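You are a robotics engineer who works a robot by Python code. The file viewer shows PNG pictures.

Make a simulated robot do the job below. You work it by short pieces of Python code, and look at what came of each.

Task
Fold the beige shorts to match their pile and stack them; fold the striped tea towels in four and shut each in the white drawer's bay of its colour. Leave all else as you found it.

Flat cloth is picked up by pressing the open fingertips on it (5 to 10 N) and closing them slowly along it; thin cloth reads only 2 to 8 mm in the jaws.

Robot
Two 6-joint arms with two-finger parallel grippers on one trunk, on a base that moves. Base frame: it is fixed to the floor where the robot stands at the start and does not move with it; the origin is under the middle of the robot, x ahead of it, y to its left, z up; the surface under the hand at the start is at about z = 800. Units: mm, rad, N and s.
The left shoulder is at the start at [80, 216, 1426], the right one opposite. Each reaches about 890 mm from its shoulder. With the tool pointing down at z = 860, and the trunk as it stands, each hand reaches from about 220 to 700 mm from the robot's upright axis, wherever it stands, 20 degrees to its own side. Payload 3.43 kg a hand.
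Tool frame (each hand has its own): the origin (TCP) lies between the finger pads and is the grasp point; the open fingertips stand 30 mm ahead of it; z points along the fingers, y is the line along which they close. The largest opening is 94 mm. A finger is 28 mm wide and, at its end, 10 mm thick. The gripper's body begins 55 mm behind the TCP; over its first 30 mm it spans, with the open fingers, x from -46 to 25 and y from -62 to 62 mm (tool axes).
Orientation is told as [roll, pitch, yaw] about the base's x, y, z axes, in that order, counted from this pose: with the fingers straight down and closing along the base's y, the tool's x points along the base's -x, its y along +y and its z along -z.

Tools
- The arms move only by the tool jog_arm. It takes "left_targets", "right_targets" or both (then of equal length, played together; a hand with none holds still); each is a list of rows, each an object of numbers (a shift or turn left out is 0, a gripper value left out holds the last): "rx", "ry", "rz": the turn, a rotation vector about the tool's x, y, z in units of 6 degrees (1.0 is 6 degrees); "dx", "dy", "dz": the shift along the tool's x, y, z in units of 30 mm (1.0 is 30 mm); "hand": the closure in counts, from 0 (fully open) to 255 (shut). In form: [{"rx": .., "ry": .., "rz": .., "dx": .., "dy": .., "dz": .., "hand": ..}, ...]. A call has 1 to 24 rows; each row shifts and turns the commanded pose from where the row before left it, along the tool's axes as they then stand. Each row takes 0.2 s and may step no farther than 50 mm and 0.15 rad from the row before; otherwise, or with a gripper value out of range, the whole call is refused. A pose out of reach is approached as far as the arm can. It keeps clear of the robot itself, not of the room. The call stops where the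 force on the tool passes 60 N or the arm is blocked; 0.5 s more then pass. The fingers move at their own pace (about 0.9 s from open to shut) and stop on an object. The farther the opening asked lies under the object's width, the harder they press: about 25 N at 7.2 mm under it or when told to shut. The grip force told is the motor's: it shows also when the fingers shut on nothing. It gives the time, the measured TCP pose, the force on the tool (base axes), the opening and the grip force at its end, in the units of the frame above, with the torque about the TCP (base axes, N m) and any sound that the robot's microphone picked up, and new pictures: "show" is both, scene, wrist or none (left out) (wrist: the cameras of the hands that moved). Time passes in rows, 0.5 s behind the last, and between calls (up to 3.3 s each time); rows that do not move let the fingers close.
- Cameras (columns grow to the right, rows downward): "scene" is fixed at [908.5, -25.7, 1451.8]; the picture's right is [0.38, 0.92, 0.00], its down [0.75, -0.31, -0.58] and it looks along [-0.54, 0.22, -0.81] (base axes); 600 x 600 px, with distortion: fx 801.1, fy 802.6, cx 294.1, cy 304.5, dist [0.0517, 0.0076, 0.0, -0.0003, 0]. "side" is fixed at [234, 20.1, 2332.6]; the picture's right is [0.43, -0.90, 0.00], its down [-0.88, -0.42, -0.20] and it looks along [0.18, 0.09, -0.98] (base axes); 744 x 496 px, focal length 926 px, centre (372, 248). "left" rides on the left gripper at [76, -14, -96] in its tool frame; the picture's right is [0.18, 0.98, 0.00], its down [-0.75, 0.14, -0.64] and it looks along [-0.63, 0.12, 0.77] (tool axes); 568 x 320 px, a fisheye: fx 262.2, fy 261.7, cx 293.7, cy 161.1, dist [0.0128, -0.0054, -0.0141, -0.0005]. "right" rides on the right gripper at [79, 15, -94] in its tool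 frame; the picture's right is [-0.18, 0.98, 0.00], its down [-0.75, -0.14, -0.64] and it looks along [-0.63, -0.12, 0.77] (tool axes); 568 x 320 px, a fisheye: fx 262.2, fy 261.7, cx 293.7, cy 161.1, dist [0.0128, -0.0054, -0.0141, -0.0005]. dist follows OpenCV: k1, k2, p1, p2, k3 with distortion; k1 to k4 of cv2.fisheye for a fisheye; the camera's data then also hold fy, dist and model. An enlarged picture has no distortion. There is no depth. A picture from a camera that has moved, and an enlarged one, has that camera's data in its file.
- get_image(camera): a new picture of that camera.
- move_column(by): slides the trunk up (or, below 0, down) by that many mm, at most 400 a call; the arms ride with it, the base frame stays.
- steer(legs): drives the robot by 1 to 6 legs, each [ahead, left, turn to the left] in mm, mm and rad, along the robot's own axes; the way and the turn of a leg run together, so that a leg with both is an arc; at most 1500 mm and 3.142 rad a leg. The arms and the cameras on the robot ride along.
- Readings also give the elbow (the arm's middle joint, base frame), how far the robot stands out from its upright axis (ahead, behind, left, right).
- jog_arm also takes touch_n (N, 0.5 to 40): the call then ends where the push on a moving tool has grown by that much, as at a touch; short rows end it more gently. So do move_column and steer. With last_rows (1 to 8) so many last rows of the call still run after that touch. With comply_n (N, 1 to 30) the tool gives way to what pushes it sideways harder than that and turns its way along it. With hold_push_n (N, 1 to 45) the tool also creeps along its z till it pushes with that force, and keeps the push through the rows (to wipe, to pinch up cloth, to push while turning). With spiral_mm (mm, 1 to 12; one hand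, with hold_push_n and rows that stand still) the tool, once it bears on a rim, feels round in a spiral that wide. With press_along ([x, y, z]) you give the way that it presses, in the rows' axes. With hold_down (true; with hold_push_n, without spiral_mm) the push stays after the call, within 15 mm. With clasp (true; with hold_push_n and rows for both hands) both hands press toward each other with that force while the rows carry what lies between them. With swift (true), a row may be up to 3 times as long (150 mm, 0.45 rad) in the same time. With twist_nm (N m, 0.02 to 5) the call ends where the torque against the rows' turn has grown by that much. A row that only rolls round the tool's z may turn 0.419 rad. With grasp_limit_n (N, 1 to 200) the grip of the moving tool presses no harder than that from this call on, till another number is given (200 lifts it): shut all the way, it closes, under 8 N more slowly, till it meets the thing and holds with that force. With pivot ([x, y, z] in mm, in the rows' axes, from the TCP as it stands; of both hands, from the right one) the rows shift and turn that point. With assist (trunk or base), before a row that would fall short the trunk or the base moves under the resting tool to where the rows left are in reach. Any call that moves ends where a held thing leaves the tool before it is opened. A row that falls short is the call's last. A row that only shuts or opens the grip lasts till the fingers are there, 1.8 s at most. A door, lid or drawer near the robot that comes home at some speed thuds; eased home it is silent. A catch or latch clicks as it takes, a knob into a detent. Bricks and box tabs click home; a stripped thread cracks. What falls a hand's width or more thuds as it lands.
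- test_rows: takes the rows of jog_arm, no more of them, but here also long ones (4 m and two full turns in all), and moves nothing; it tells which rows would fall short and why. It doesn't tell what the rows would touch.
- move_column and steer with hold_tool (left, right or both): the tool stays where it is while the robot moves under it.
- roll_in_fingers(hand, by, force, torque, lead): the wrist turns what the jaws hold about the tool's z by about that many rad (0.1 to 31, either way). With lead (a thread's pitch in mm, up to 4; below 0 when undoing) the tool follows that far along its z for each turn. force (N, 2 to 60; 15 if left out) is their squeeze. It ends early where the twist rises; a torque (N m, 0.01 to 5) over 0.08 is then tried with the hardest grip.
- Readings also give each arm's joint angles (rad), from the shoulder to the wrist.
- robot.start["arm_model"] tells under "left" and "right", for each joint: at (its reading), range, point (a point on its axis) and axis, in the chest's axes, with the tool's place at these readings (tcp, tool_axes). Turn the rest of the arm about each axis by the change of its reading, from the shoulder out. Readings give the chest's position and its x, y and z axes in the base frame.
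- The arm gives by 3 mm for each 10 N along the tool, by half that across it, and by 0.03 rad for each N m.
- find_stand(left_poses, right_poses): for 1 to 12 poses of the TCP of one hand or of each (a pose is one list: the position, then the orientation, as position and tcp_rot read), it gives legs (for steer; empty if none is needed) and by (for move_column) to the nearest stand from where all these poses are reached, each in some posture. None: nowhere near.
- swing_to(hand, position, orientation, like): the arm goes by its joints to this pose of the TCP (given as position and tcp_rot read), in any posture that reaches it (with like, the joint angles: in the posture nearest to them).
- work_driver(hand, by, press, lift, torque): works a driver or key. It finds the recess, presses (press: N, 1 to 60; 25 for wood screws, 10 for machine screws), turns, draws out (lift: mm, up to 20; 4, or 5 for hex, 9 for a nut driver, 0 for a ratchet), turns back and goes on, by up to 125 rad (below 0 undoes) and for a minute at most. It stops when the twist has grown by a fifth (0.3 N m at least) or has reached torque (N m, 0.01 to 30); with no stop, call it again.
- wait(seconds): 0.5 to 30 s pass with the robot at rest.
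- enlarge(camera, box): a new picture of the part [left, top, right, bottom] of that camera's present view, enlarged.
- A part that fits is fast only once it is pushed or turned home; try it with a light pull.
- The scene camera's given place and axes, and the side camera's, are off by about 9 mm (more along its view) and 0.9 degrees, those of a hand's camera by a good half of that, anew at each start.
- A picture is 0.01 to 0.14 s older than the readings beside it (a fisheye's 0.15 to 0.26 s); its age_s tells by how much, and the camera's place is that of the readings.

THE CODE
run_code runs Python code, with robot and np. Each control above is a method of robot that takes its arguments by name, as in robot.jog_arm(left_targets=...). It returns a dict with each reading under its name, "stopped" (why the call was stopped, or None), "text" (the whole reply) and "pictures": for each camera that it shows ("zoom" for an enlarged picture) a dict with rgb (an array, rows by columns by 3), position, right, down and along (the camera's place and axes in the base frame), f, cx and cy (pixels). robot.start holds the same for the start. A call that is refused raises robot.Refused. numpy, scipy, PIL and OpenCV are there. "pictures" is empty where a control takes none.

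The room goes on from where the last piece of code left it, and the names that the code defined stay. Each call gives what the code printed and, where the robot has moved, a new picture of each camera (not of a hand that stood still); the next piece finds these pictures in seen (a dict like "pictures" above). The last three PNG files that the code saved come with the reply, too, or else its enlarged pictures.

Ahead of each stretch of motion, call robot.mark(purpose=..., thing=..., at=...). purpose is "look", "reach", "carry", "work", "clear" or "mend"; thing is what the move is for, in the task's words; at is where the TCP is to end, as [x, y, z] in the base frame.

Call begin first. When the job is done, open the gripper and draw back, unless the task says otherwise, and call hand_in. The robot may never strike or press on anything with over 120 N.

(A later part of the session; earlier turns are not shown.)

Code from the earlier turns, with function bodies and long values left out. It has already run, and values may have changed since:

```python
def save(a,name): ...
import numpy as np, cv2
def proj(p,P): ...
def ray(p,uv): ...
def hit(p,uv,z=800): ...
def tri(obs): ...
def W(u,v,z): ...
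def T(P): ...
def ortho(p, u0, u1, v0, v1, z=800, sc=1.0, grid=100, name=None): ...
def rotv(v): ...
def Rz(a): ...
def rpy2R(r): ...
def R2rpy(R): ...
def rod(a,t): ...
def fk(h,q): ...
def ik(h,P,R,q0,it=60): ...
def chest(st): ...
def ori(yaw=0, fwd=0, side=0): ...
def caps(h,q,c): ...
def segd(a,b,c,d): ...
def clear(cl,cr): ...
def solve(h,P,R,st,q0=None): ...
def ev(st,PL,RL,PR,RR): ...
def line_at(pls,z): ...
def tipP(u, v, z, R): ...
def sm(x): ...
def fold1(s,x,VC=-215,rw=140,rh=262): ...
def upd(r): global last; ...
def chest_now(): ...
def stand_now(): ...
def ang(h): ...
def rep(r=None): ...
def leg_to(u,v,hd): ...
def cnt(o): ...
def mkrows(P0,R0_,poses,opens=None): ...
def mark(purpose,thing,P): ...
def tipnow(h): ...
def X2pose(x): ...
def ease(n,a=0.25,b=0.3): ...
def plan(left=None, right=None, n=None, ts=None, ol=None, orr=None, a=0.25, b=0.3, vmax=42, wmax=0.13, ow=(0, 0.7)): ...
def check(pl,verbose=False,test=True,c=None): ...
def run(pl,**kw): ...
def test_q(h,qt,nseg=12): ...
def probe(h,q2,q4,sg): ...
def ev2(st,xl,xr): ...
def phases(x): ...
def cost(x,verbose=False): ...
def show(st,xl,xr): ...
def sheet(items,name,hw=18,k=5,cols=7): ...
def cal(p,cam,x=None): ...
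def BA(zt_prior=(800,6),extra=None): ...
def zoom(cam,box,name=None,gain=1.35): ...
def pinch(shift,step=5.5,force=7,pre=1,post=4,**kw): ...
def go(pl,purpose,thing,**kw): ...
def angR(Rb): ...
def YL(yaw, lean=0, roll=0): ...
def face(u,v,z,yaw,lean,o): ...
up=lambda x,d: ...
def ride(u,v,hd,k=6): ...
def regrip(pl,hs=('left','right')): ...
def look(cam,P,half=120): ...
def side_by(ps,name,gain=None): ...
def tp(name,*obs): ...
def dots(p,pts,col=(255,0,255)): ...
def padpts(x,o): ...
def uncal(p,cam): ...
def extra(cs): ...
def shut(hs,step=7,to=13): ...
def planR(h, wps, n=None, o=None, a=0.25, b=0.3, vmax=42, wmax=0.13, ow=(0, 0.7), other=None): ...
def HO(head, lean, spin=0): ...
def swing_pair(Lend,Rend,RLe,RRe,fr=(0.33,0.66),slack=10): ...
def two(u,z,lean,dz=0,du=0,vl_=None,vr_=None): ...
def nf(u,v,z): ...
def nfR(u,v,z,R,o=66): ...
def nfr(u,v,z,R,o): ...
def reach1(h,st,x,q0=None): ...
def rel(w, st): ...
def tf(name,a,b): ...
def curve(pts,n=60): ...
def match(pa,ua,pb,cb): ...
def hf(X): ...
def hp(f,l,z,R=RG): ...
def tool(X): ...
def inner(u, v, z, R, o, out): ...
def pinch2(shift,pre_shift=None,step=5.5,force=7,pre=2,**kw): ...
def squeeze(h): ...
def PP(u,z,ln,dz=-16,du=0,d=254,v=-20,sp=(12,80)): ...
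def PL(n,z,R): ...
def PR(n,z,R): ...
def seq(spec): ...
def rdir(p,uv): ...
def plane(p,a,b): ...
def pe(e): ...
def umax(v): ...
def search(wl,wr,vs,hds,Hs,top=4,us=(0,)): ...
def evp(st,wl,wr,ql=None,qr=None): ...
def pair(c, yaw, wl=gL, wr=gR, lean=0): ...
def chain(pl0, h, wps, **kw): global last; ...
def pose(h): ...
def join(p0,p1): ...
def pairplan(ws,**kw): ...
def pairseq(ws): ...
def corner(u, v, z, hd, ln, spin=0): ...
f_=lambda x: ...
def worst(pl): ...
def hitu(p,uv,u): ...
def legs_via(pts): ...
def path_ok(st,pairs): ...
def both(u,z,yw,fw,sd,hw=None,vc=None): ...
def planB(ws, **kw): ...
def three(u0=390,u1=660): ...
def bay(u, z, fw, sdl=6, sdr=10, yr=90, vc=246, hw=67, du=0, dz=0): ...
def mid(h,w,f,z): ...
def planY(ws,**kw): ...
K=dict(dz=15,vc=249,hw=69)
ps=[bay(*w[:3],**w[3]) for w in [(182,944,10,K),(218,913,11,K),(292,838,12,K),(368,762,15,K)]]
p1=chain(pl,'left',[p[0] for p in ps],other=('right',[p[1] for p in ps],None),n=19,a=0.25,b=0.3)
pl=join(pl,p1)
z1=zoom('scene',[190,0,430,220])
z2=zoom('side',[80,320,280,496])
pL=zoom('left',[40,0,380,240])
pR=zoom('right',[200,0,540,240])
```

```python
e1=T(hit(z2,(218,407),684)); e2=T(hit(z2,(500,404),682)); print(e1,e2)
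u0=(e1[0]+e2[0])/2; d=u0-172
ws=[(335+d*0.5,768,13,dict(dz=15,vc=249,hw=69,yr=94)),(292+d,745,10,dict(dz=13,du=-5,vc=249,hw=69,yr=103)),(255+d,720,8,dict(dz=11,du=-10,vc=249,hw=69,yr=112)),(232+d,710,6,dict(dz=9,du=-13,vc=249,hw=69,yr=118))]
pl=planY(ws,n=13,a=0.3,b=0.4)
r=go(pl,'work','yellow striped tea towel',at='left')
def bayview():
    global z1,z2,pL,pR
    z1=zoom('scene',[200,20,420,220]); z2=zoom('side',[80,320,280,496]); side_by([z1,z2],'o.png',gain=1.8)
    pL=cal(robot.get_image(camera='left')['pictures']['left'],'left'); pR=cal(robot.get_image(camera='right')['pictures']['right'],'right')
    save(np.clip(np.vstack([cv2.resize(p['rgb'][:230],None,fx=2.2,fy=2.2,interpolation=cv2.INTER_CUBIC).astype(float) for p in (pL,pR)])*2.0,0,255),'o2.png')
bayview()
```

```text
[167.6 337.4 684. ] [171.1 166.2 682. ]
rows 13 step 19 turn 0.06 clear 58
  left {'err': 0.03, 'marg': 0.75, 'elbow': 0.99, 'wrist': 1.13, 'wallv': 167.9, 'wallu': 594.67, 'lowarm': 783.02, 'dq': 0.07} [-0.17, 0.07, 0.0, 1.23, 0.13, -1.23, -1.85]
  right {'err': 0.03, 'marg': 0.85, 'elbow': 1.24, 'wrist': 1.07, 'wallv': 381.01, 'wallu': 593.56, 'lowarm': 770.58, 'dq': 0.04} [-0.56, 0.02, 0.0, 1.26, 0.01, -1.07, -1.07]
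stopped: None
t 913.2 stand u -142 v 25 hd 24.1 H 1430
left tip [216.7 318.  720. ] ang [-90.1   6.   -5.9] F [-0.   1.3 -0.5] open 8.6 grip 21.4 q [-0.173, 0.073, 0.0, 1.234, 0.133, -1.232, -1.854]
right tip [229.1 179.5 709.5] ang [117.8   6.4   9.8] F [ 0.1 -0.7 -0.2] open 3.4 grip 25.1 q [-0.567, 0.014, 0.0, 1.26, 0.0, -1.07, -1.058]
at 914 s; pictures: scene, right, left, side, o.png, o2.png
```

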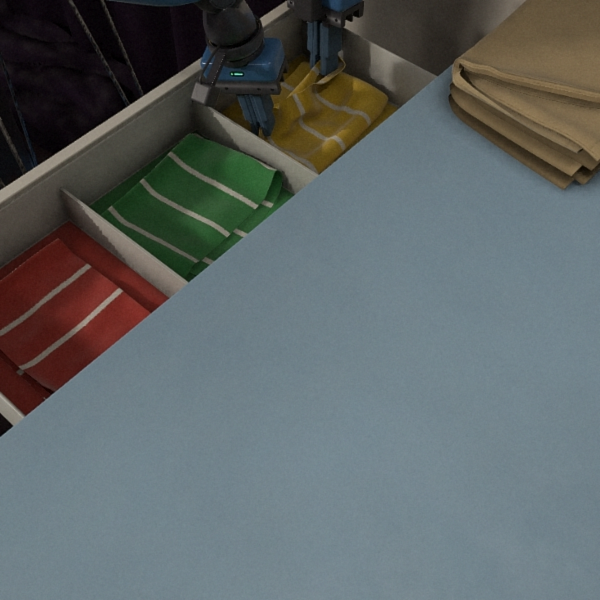

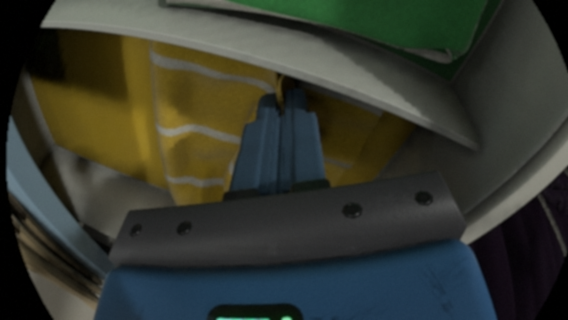

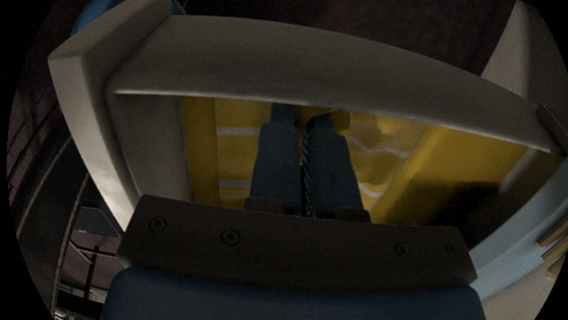

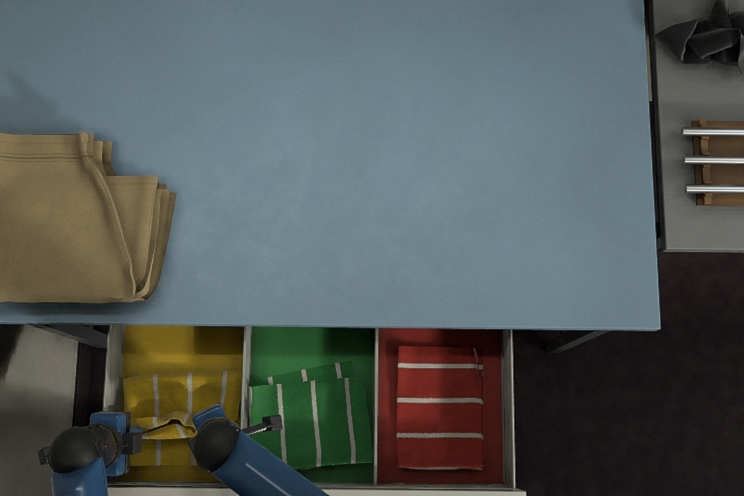

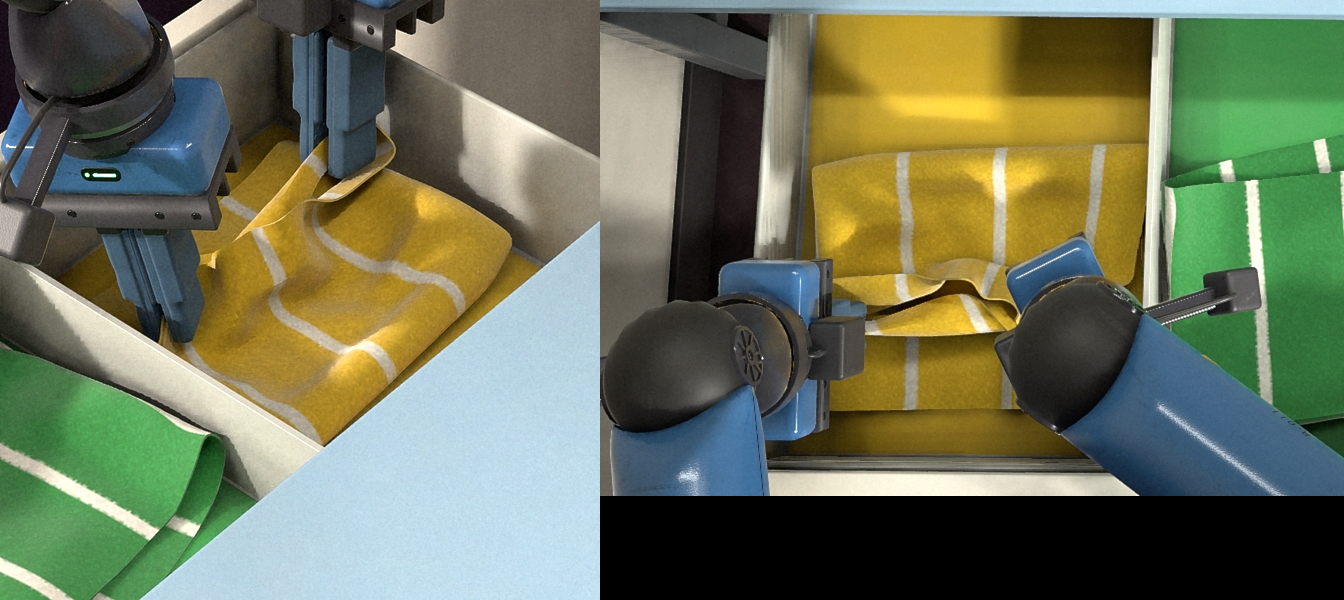

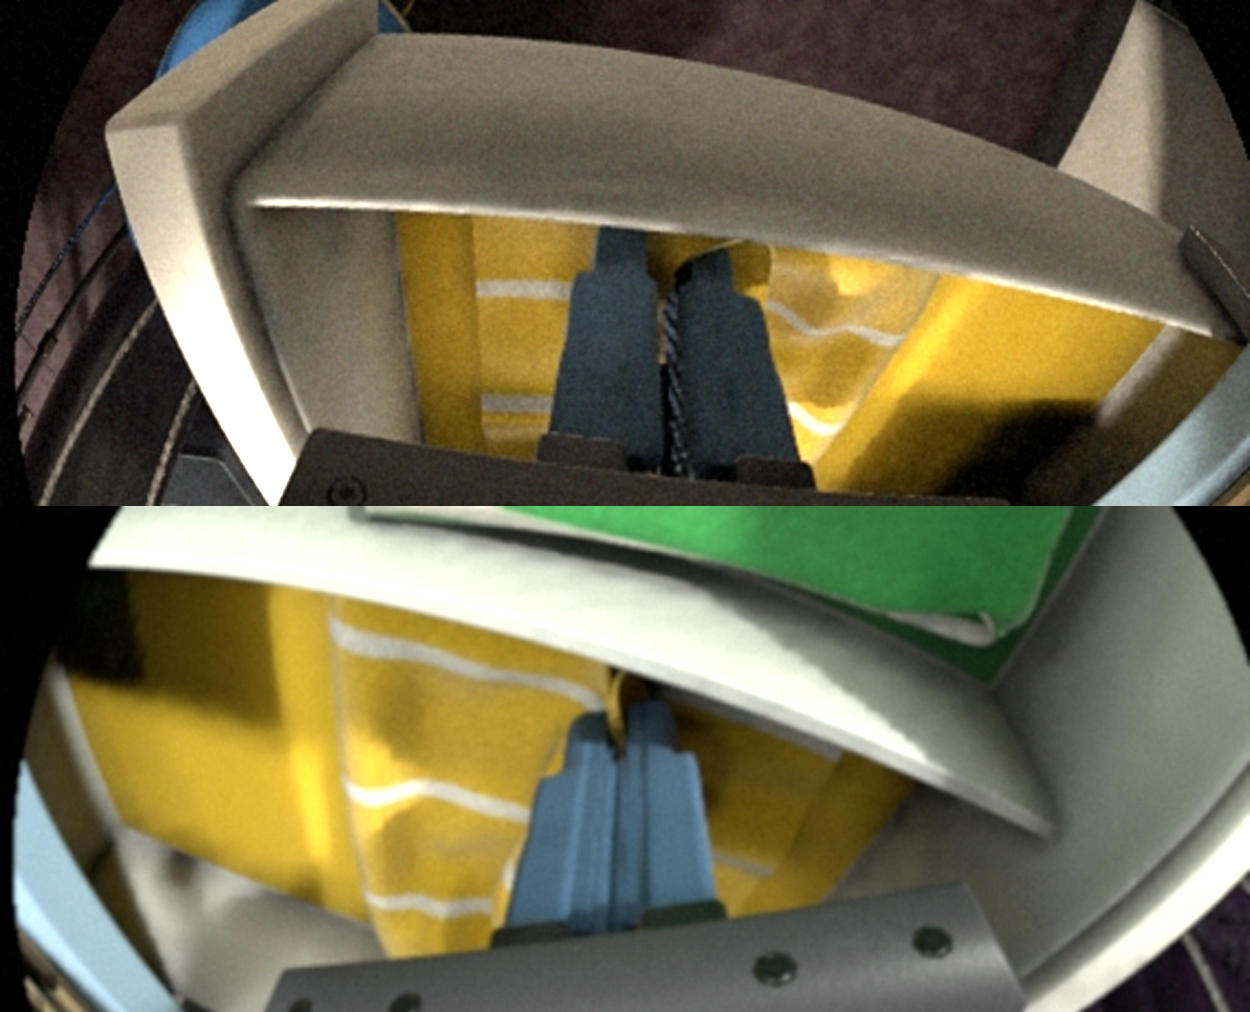

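```python
print(T(hit(z2,(215,168),705)),T(hit(z2,(400,147),700)),T(hit(z2,(540,143),700)))
pl=planY([(219,708,3,dict(dz=9,du=-12,vc=249,hw=69,yr=118)),(208,705,0,dict(dz=9,du=-12,vc=249,hw=69,yr=118))],n=5,a=0.3,b=0.4)
r=go(pl,'work','yellow striped tea towel',at='left')
bayview()
```

```text
[310.7 342.9 705. ] [325.  231.4 700. ] [328.4 145.4 700. ]
rows 5 step 5 turn 0.03 clear 57
  left {'err': 0.02, 'marg': 0.69, 'elbow': 1.19, 'wrist': 1.24, 'wallv': 168.05, 'wallu': 725.49, 'lowarm': 782.26, 'dq': 0.02} [-0.17, 0.09, 0.0, 1.19, 0.11, -1.31, -1.84]
  right {'err': 0.04, 'marg': 0.89, 'elbow': 1.23, 'wrist': 1.08, 'wallv': 380.61, 'wallu': 721.47, 'lowarm': 769.75, 'dq': 0.03} [-0.55, 0.03, 0.0, 1.23, 0.11, -1.12, -1.13]
stopped: None
t 916.1 stand u -142 v 25 hd 24.1 H 1430
left tip [195.6 318.7 714.6] ang [-89.8  -0.1  -5.9] F [-0.9  1.4  0.6] open 8.4 grip 21.2 q [-0.175, 0.091, 0.0, 1.197, 0.101, -1.318, -1.84]
right tip [208.3 180.9 705.1] ang [118.   -0.1  10. ] F [-0.3 -2.5 -0.8] open 3.1 grip 24.3 q [-0.555, 0.028, 0.0, 1.234, 0.11, -1.119, -1.124]
at 916 s; pictures: scene, right, left, side, o.png, o2.png
```

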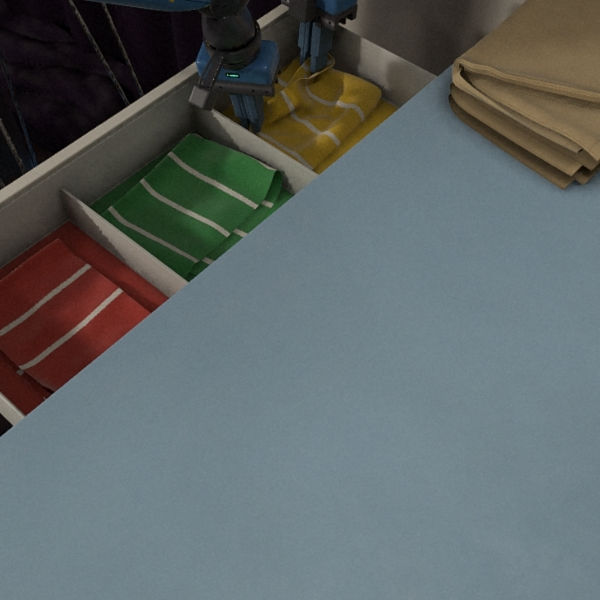

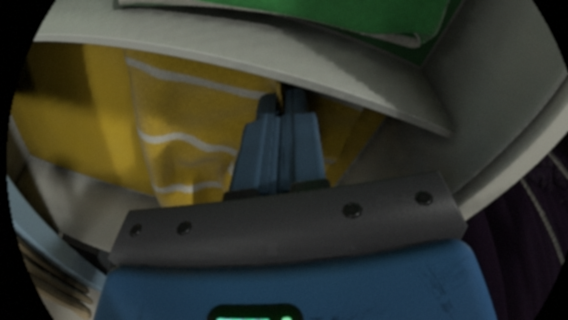

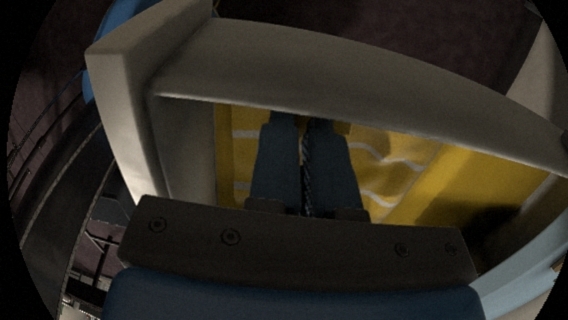

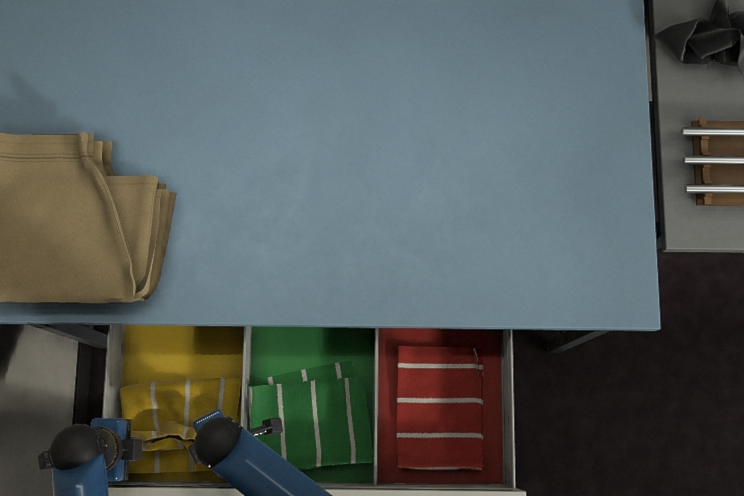

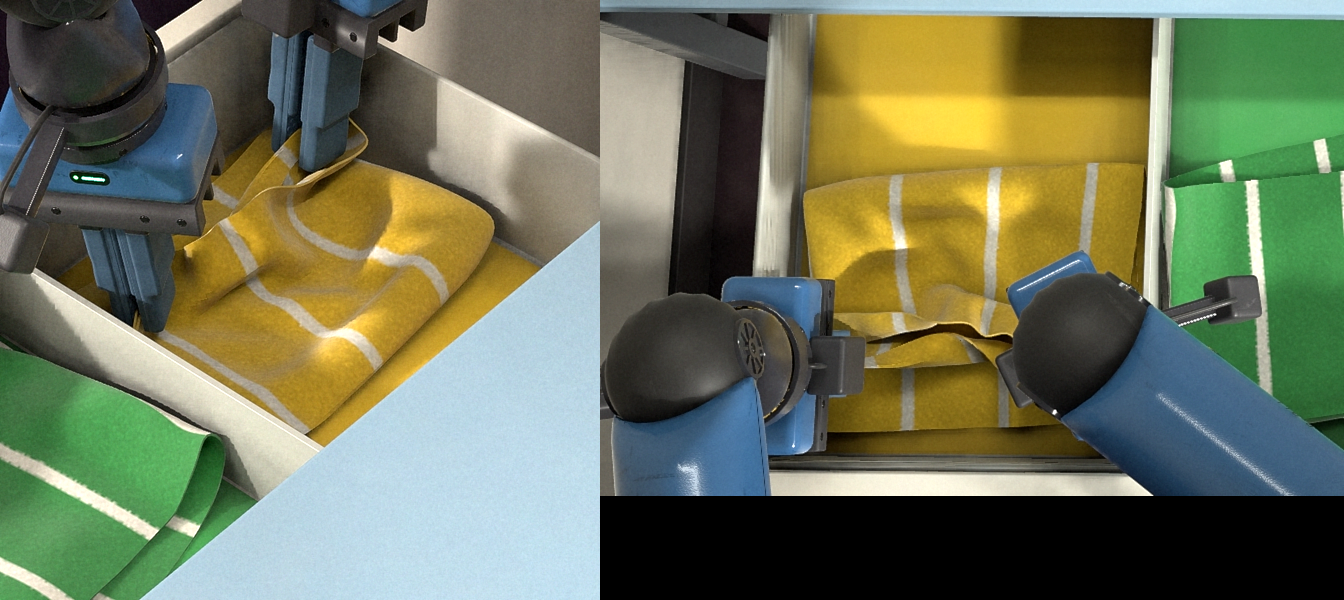

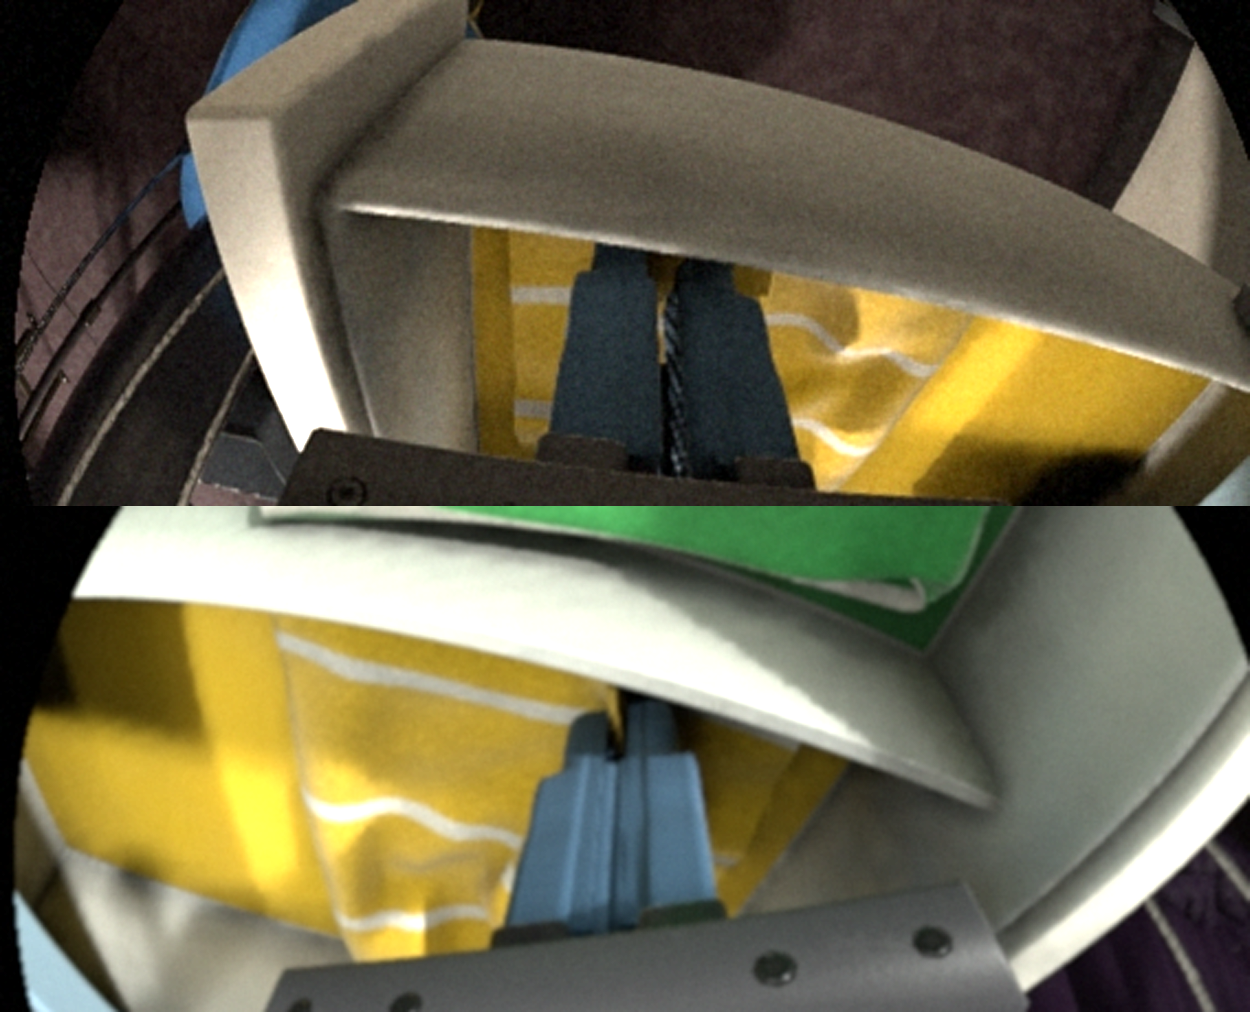

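```python
tl=tipnow('left'); tr=tipnow('right'); Rl=pose('left')[1]; Rr=pose('right')[1]
prof=[(0,0,None,20),(0,-1,20,None),(0,-2,None,None),(0.3,-3,None,None),(0.7,-3,None,None),(1,-1,None,None),(1,10,None,None),(0.9,32,None,None),(0.6,58,None,None),(0.4,70,None,None)]
pl=seq({'left':[(tl[0]-20*f,tl[1]-1*f,tl[2]+dz,Rl,ol) for f,dz,ol,_ in prof],'right':[(tr[0]-29*f,tr[1]-3*f,tr[2]+dz*(1.1 if dz>0 else 1.6),Rr,o2) for f,dz,_,o2 in prof]})
pl['rows']['left'][0]['hand']=int(cnt(20))
r=go(pl,'clear','yellow striped tea towel',at='left')
bayview()
```

```text
rows 10 step 30 turn 0.00 clear 57
  left {'err': 0.0, 'marg': 0.45, 'elbow': 1.19, 'wrist': 1.31, 'wallv': 167.61, 'wallu': 734.13, 'lowarm': 779.7, 'dq': 0.09} [-0.17, 0.01, 0.0, 1.52, 0.1, -1.56, -1.82]
  right {'err': 0.01, 'marg': 0.63, 'elbow': 1.22, 'wrist': 1.1, 'wallv': 379.76, 'wallu': 729.43, 'lowarm': 765.01, 'dq': 0.1} [-0.58, -0.06, 0.0, 1.58, 0.1, -1.37, -1.07]
stopped: None
t 923.4 stand u -142 v 25 hd 24.1 H 1430
left tip [187.2 318.1 784.4] ang [-89.8  -0.1  -5.8] F [-1.7  1.4 -0.2] open 20.4 grip 0.0 q [-0.171, 0.009, 0.0, 1.524, 0.098, -1.56, -1.819]
right tip [196.8 179.6 782.1] ang [118.   -0.2  10. ] F [-2.1 -2.2 -0.4] open 20.2 grip 0.1 q [-0.581, -0.061, 0.0, 1.583, 0.096, -1.377, -1.068]
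at 923 s; pictures: scene, right, left, side, o.png, o2.png
```

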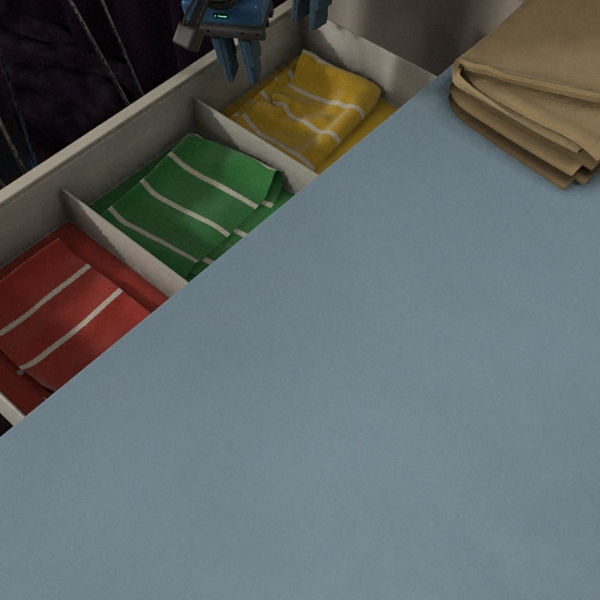

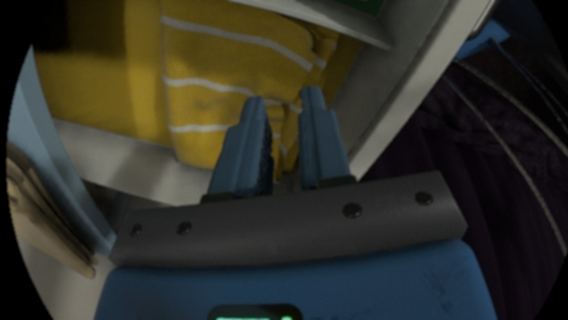

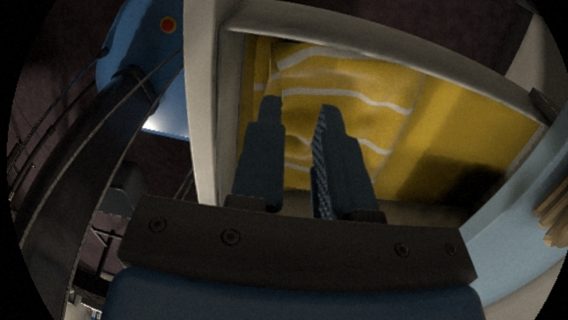

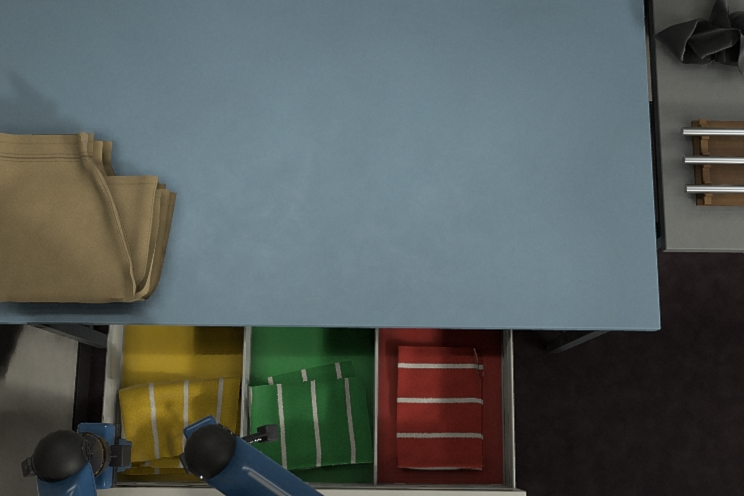

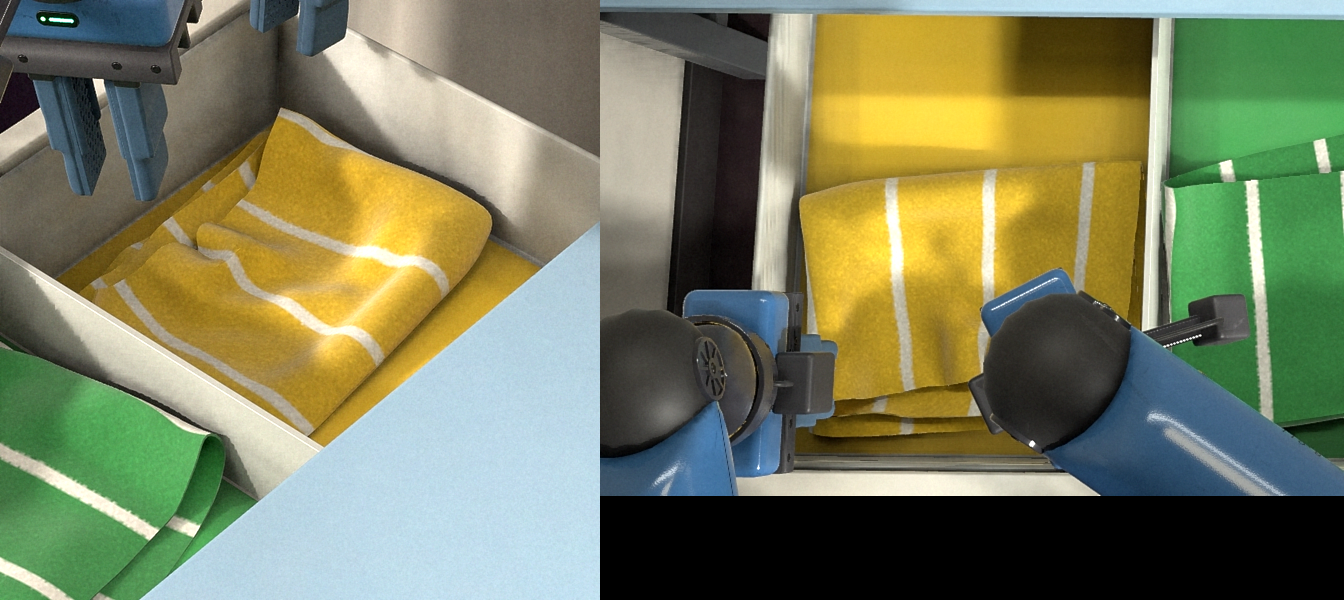

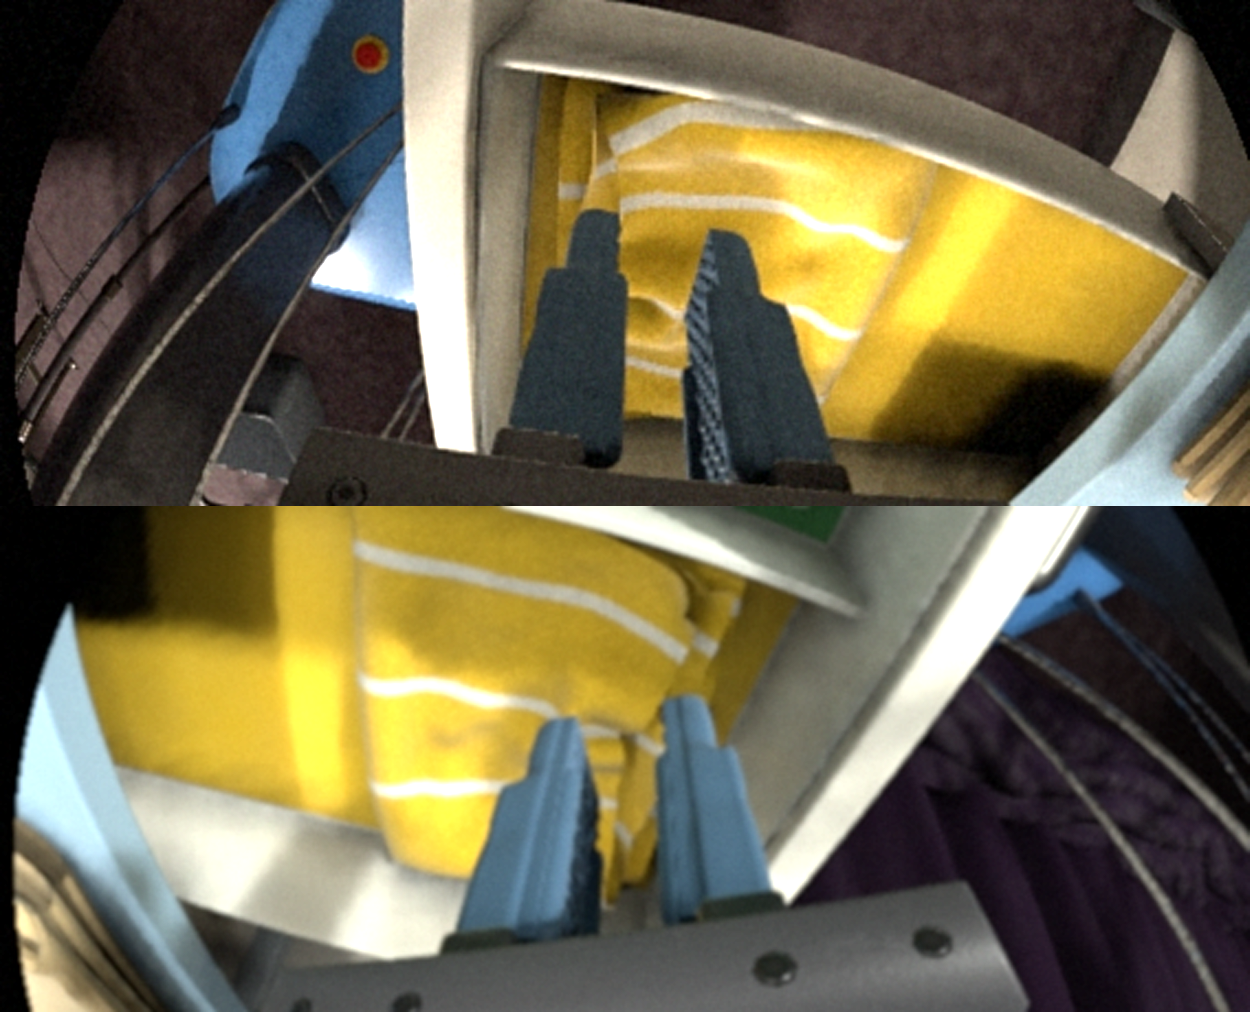

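```python
z1=zoom('scene',[215,35,400,190]); z2=zoom('side',[105,365,255,490]); off=side_by([z1,z2],'o.png',gain=1.9); print(off)
pL=zoom('left',[220,20,440,200]); pR=zoom('right',[130,0,380,190]); side_by([pL,pR],'o2.png',gain=2.2)
```

```text
[   0  600 1344]
at 923 s; pictures: o.png, o2.png
```

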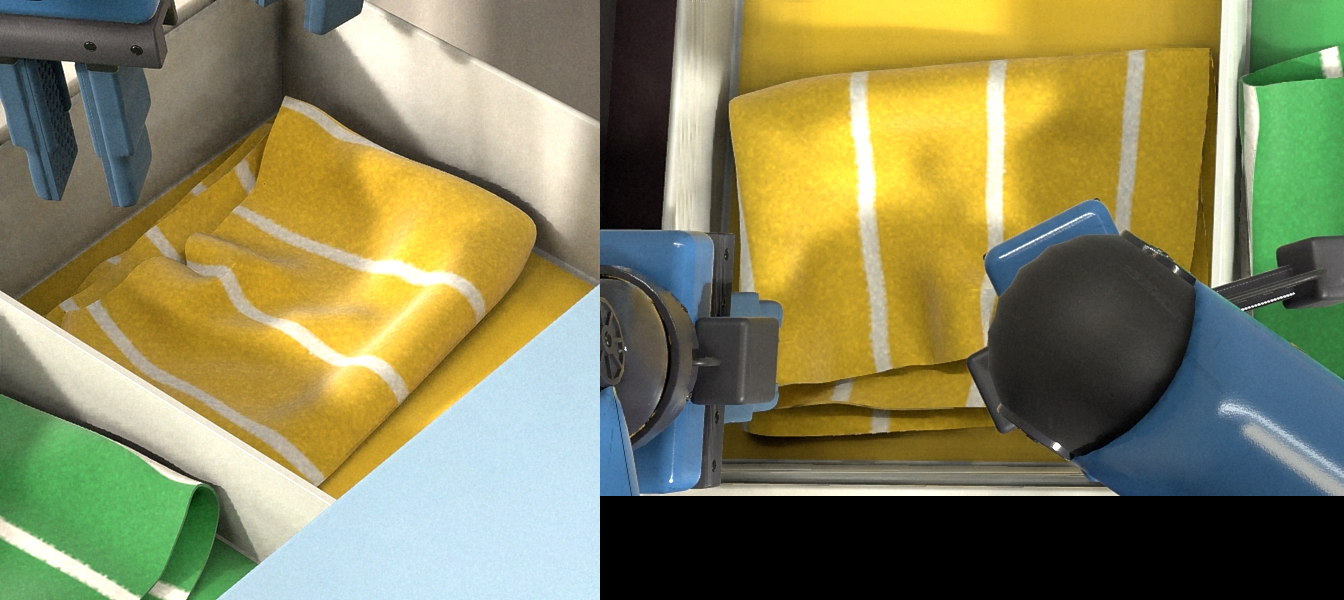

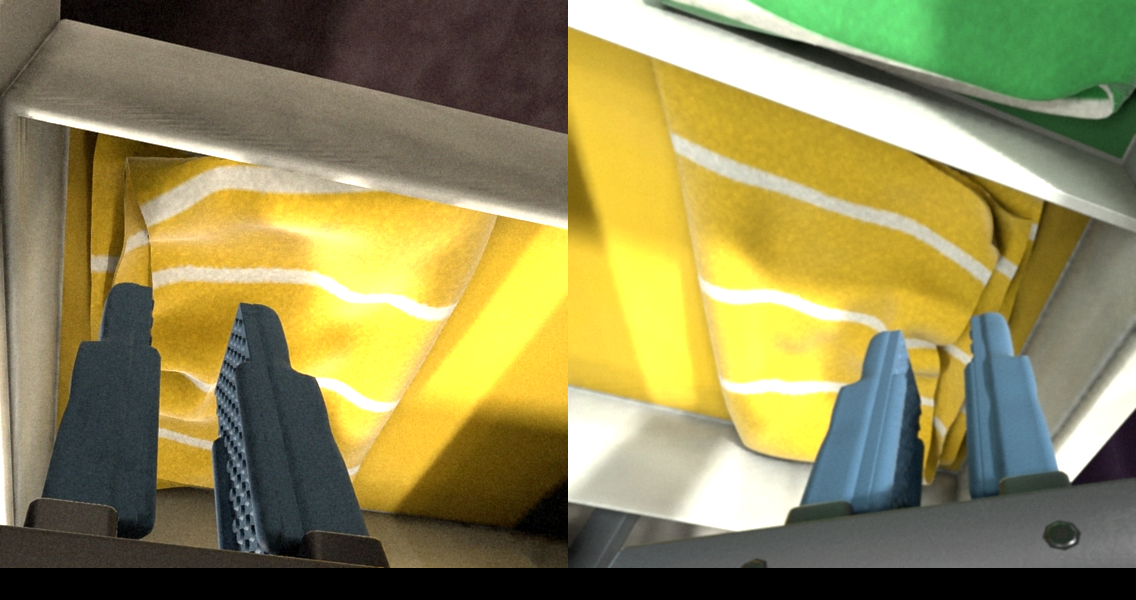

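```python
tp('centre stripe end',(z1,(290,102)),(pL,(143,210)))
tp('s3 end',(z1,(238,211)),(pL,(153,278)),(z2,(282,370)))
tp('s3 top',(z1,(440,276)),(z2,(260,100)))
tp('s2 top',(z1,(372,362)),(z2,(396,100)))
tp('s1 end',(z1,(93,305)),(pR,(420,277)))
tp('bottom s3',(z1,(198,188)),(z2,(280,431)),(pL,(92,263)))
tp('left far',(z1,(533,222)),(z2,(131,102)))
```

```text
centre stripe end [173. 322. 719.] [3.0, 3.0]
s3 end [179.9 280.3 689.1] [2.8, 2.5, 2.1]
s3 top [291.4 292.6 705. ] [2.5, 2.5]
s2 top [294.8 238.3 694.5] [0.9, 0.9]
s1 end [178.3 193.  690.1] [2.1, 2.1]
bottom s3 [154.1 280.9 687.4] [3.1, 1.4, 2.6]
left far [292.2 352.9 696.2] [0.3, 0.3]
at 923 s; pictures: none, as the robot has not moved
```

```python
p0=planR('left',[(135,305,792,ori(-90,6,-3)),(92,285,775,ori(-90,14,0)),(88,268,738,ori(-90,19,0)),(100,262,724,ori(-90,21,0))],o=4,a=0.25,b=0.2,n=11,
   other=('right',[(195,150,820,ori(110,3,7)),(192,100,865,ori(100,6,4)),(190,50,895,ori(92,9,1)),(190,20,905,ori(90,10,0))],None))
p1=chain(p0,'left',[(240,262,723,ori(-90,28,0)),(368,262,722,ori(-90,35,0))],n=20,a=0.25,b=0.45)
check(p0); worst(p0)
pl=join(p0,p1); check(pl)
s=stand_now(); S0=(s[0],s[1],np.degrees(s[2]),s[3]); print(reach1('left',S0,(400,262,722,ori(-90,35,0))))
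print(robot.test_rows(left_targets=p0['rows']['left'][:0]+mkrows(*pose('left'),[pl['poses']['left'][i] for i in (2,5,8,10,15,20,25,30)]))['text'])
```

```text
rows 11 step 23 turn 0.07 clear 58
  left {'err': 0.01, 'marg': 0.45, 'elbow': 1.56, 'wrist': 0.87, 'wallv': 170.52, 'wallu': 750.82, 'lowarm': 772.28, 'dq': 0.1} [-0.37, -0.42, 0.0, 1.65, 0.02, -0.87, -1.63]
  right {'err': 0.05, 'marg': 0.26, 'elbow': 1.6, 'wrist': 1.39, 'wallv': 383.85, 'wallu': 741.28, 'lowarm': 851.46, 'dq': 0.08} [-0.47, -0.41, 0.0, 2.26, -0.14, -1.74, -0.72]
  test: every row is in reach
0 58 (4, 4) Lel [-129.  261. 1067.] Lwr [ 178.  339. 1020.] Rel [  26. -129. 1066.] Rwr [ 196.  137. 1018.]
1 64 (4, 4) Lel [-155.  255. 1066.] Lwr [ 152.  332. 1024.] Rel [  21. -136. 1066.] Rwr [ 191.  132. 1031.]
2 76 (4, 4) Lel [-187.  247. 1067.] Lwr [ 121.  321. 1026.] Rel [  15. -146. 1066.] Rwr [ 185.  125. 1047.]
3 90 (4, 4) Lel [-217.  241. 1071.] Lwr [  92.  310. 1024.] Rel [   9. -156. 1066.] Rwr [ 179.  115. 1063.]
4 105 (4, 4) Lel [-245.  236. 1077.] Lwr [  62.  299. 1016.] Rel [   1. -167. 1067.] Rwr [ 174.  102. 1079.]
5 120 (4, 4) Lel [-266.  235. 1083.] Lwr [  40.  288. 1006.] Rel [  -7. -178. 1069.] Rwr [ 169.   88. 1094.]
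6 136 (4, 4) Lel [-277.  238. 1086.] Lwr [ 26. 278. 993.] Rel [ -15. -189. 1071.] Rwr [ 163.   74. 1107.]
7 152 (3, 4) Lel [-281.  242. 1088.] Lwr [ 16. 271. 974.] Rel [ -23. -200. 1073.] Rwr [ 157.   59. 1119.]
8 170 (3, 4) Lel [-280.  244. 1087.] Lwr [ 11. 268. 958.] Rel [ -34. -212. 1077.] Rwr [ 153.   43. 1128.]
9 182 (3, 4) Lel [-274.  247. 1085.] Lwr [ 14. 264. 947.] Rel [ -45. -221. 1081.] Rwr [ 150.   27. 1135.]
10 187 (3, 4) Lel [-271.  249. 1084.] Lwr [ 16. 262. 943.] Rel [ -50. -224. 1082.] Rwr [ 149.   20. 1136.]
rows 31 step 23 turn 0.07 clear 58
  left {'err': 0.01, 'marg': 0.45, 'elbow': 0.88, 'wrist': 0.51, 'wallv': 170.52, 'wallu': 617.61, 'lowarm': 750.4, 'dq': 0.1} [-0.4, 0.24, 0.0, 0.88, 0.02, -0.51, -1.61]
  right {'err': 0.05, 'marg': 0.26, 'elbow': 1.6, 'wrist': 1.39, 'wallv': 383.85, 'wallu': 741.28, 'lowarm': 851.46, 'dq': 0.08} [-0.47, -0.41, 0.0, 2.26, -0.14, -1.74, -0.72]
(array([-0.4,  0.4,  0. ,  0.7,  0. , -0.4, -1.6]), np.float64(0.011391459773627915), np.float64(0.6381535595961486), np.float64(750.4017995974812))
every row is in reach
at 923 s; pictures: scene, side
```

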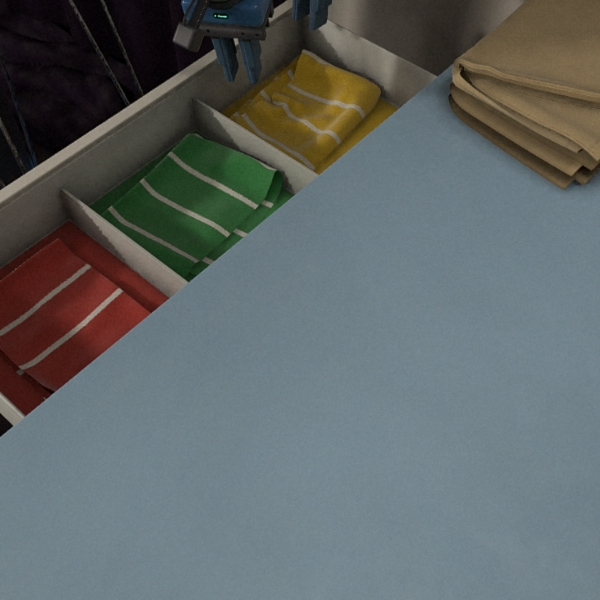

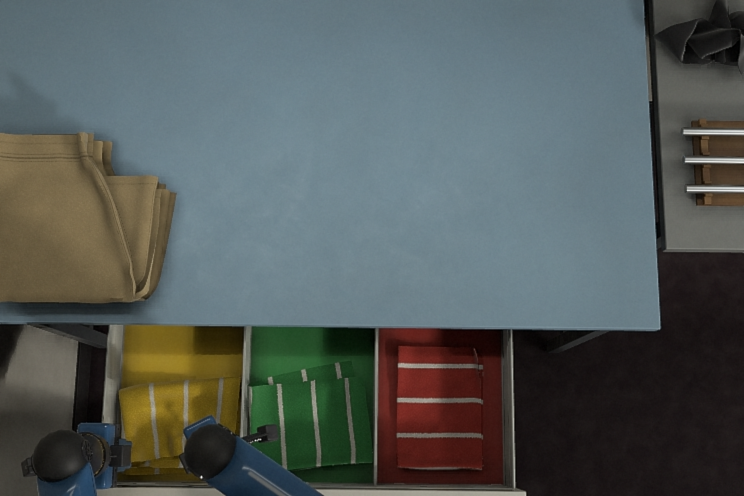

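```python
r=go(p0,'reach','white drawer',at='left')
ps=zoom('side',[95,315,525,496]); save(np.clip(cv2.resize(ps['rgb'],None,fx=1.7,fy=1.7,interpolation=cv2.INTER_CUBIC)*1.7,0,255),'o.png')
z1=zoom('scene',[0,20,420,420],'o2.png',gain=1.7)
pL=zoom('left',[150,0,440,230],'o3.png',gain=2.2)
```

```text
rows 11 step 23 turn 0.07 clear 58
  left {'err': 0.01, 'marg': 0.45, 'elbow': 1.56, 'wrist': 0.87, 'wallv': 170.52, 'wallu': 750.82, 'lowarm': 772.28, 'dq': 0.1} [-0.37, -0.42, 0.0, 1.65, 0.02, -0.87, -1.63]
  right {'err': 0.05, 'marg': 0.26, 'elbow': 1.6, 'wrist': 1.39, 'wallv': 383.85, 'wallu': 741.28, 'lowarm': 851.46, 'dq': 0.08} [-0.47, -0.41, 0.0, 2.26, -0.14, -1.74, -0.72]
stopped: None
t 925.9 stand u -142 v 25 hd 24.1 H 1430
left tip [100.4 261.6 724.1] ang [-90.1  21.1  -0. ] F [-0.7  3.  -0.1] open 4.1 grip 0.1 q [-0.377, -0.421, 0.0, 1.651, 0.021, -0.864, -1.627]
right tip [190.6  19.5 904.8] ang [90.4 10.  -0. ] F [-3.1 -1.3  0.2] open 20.2 grip 0.1 q [-0.463, -0.405, 0.0, 2.262, -0.136, -1.744, -0.724]
at 926 s; pictures: scene, right, left, side, o.png, o2.png, o3.png
```

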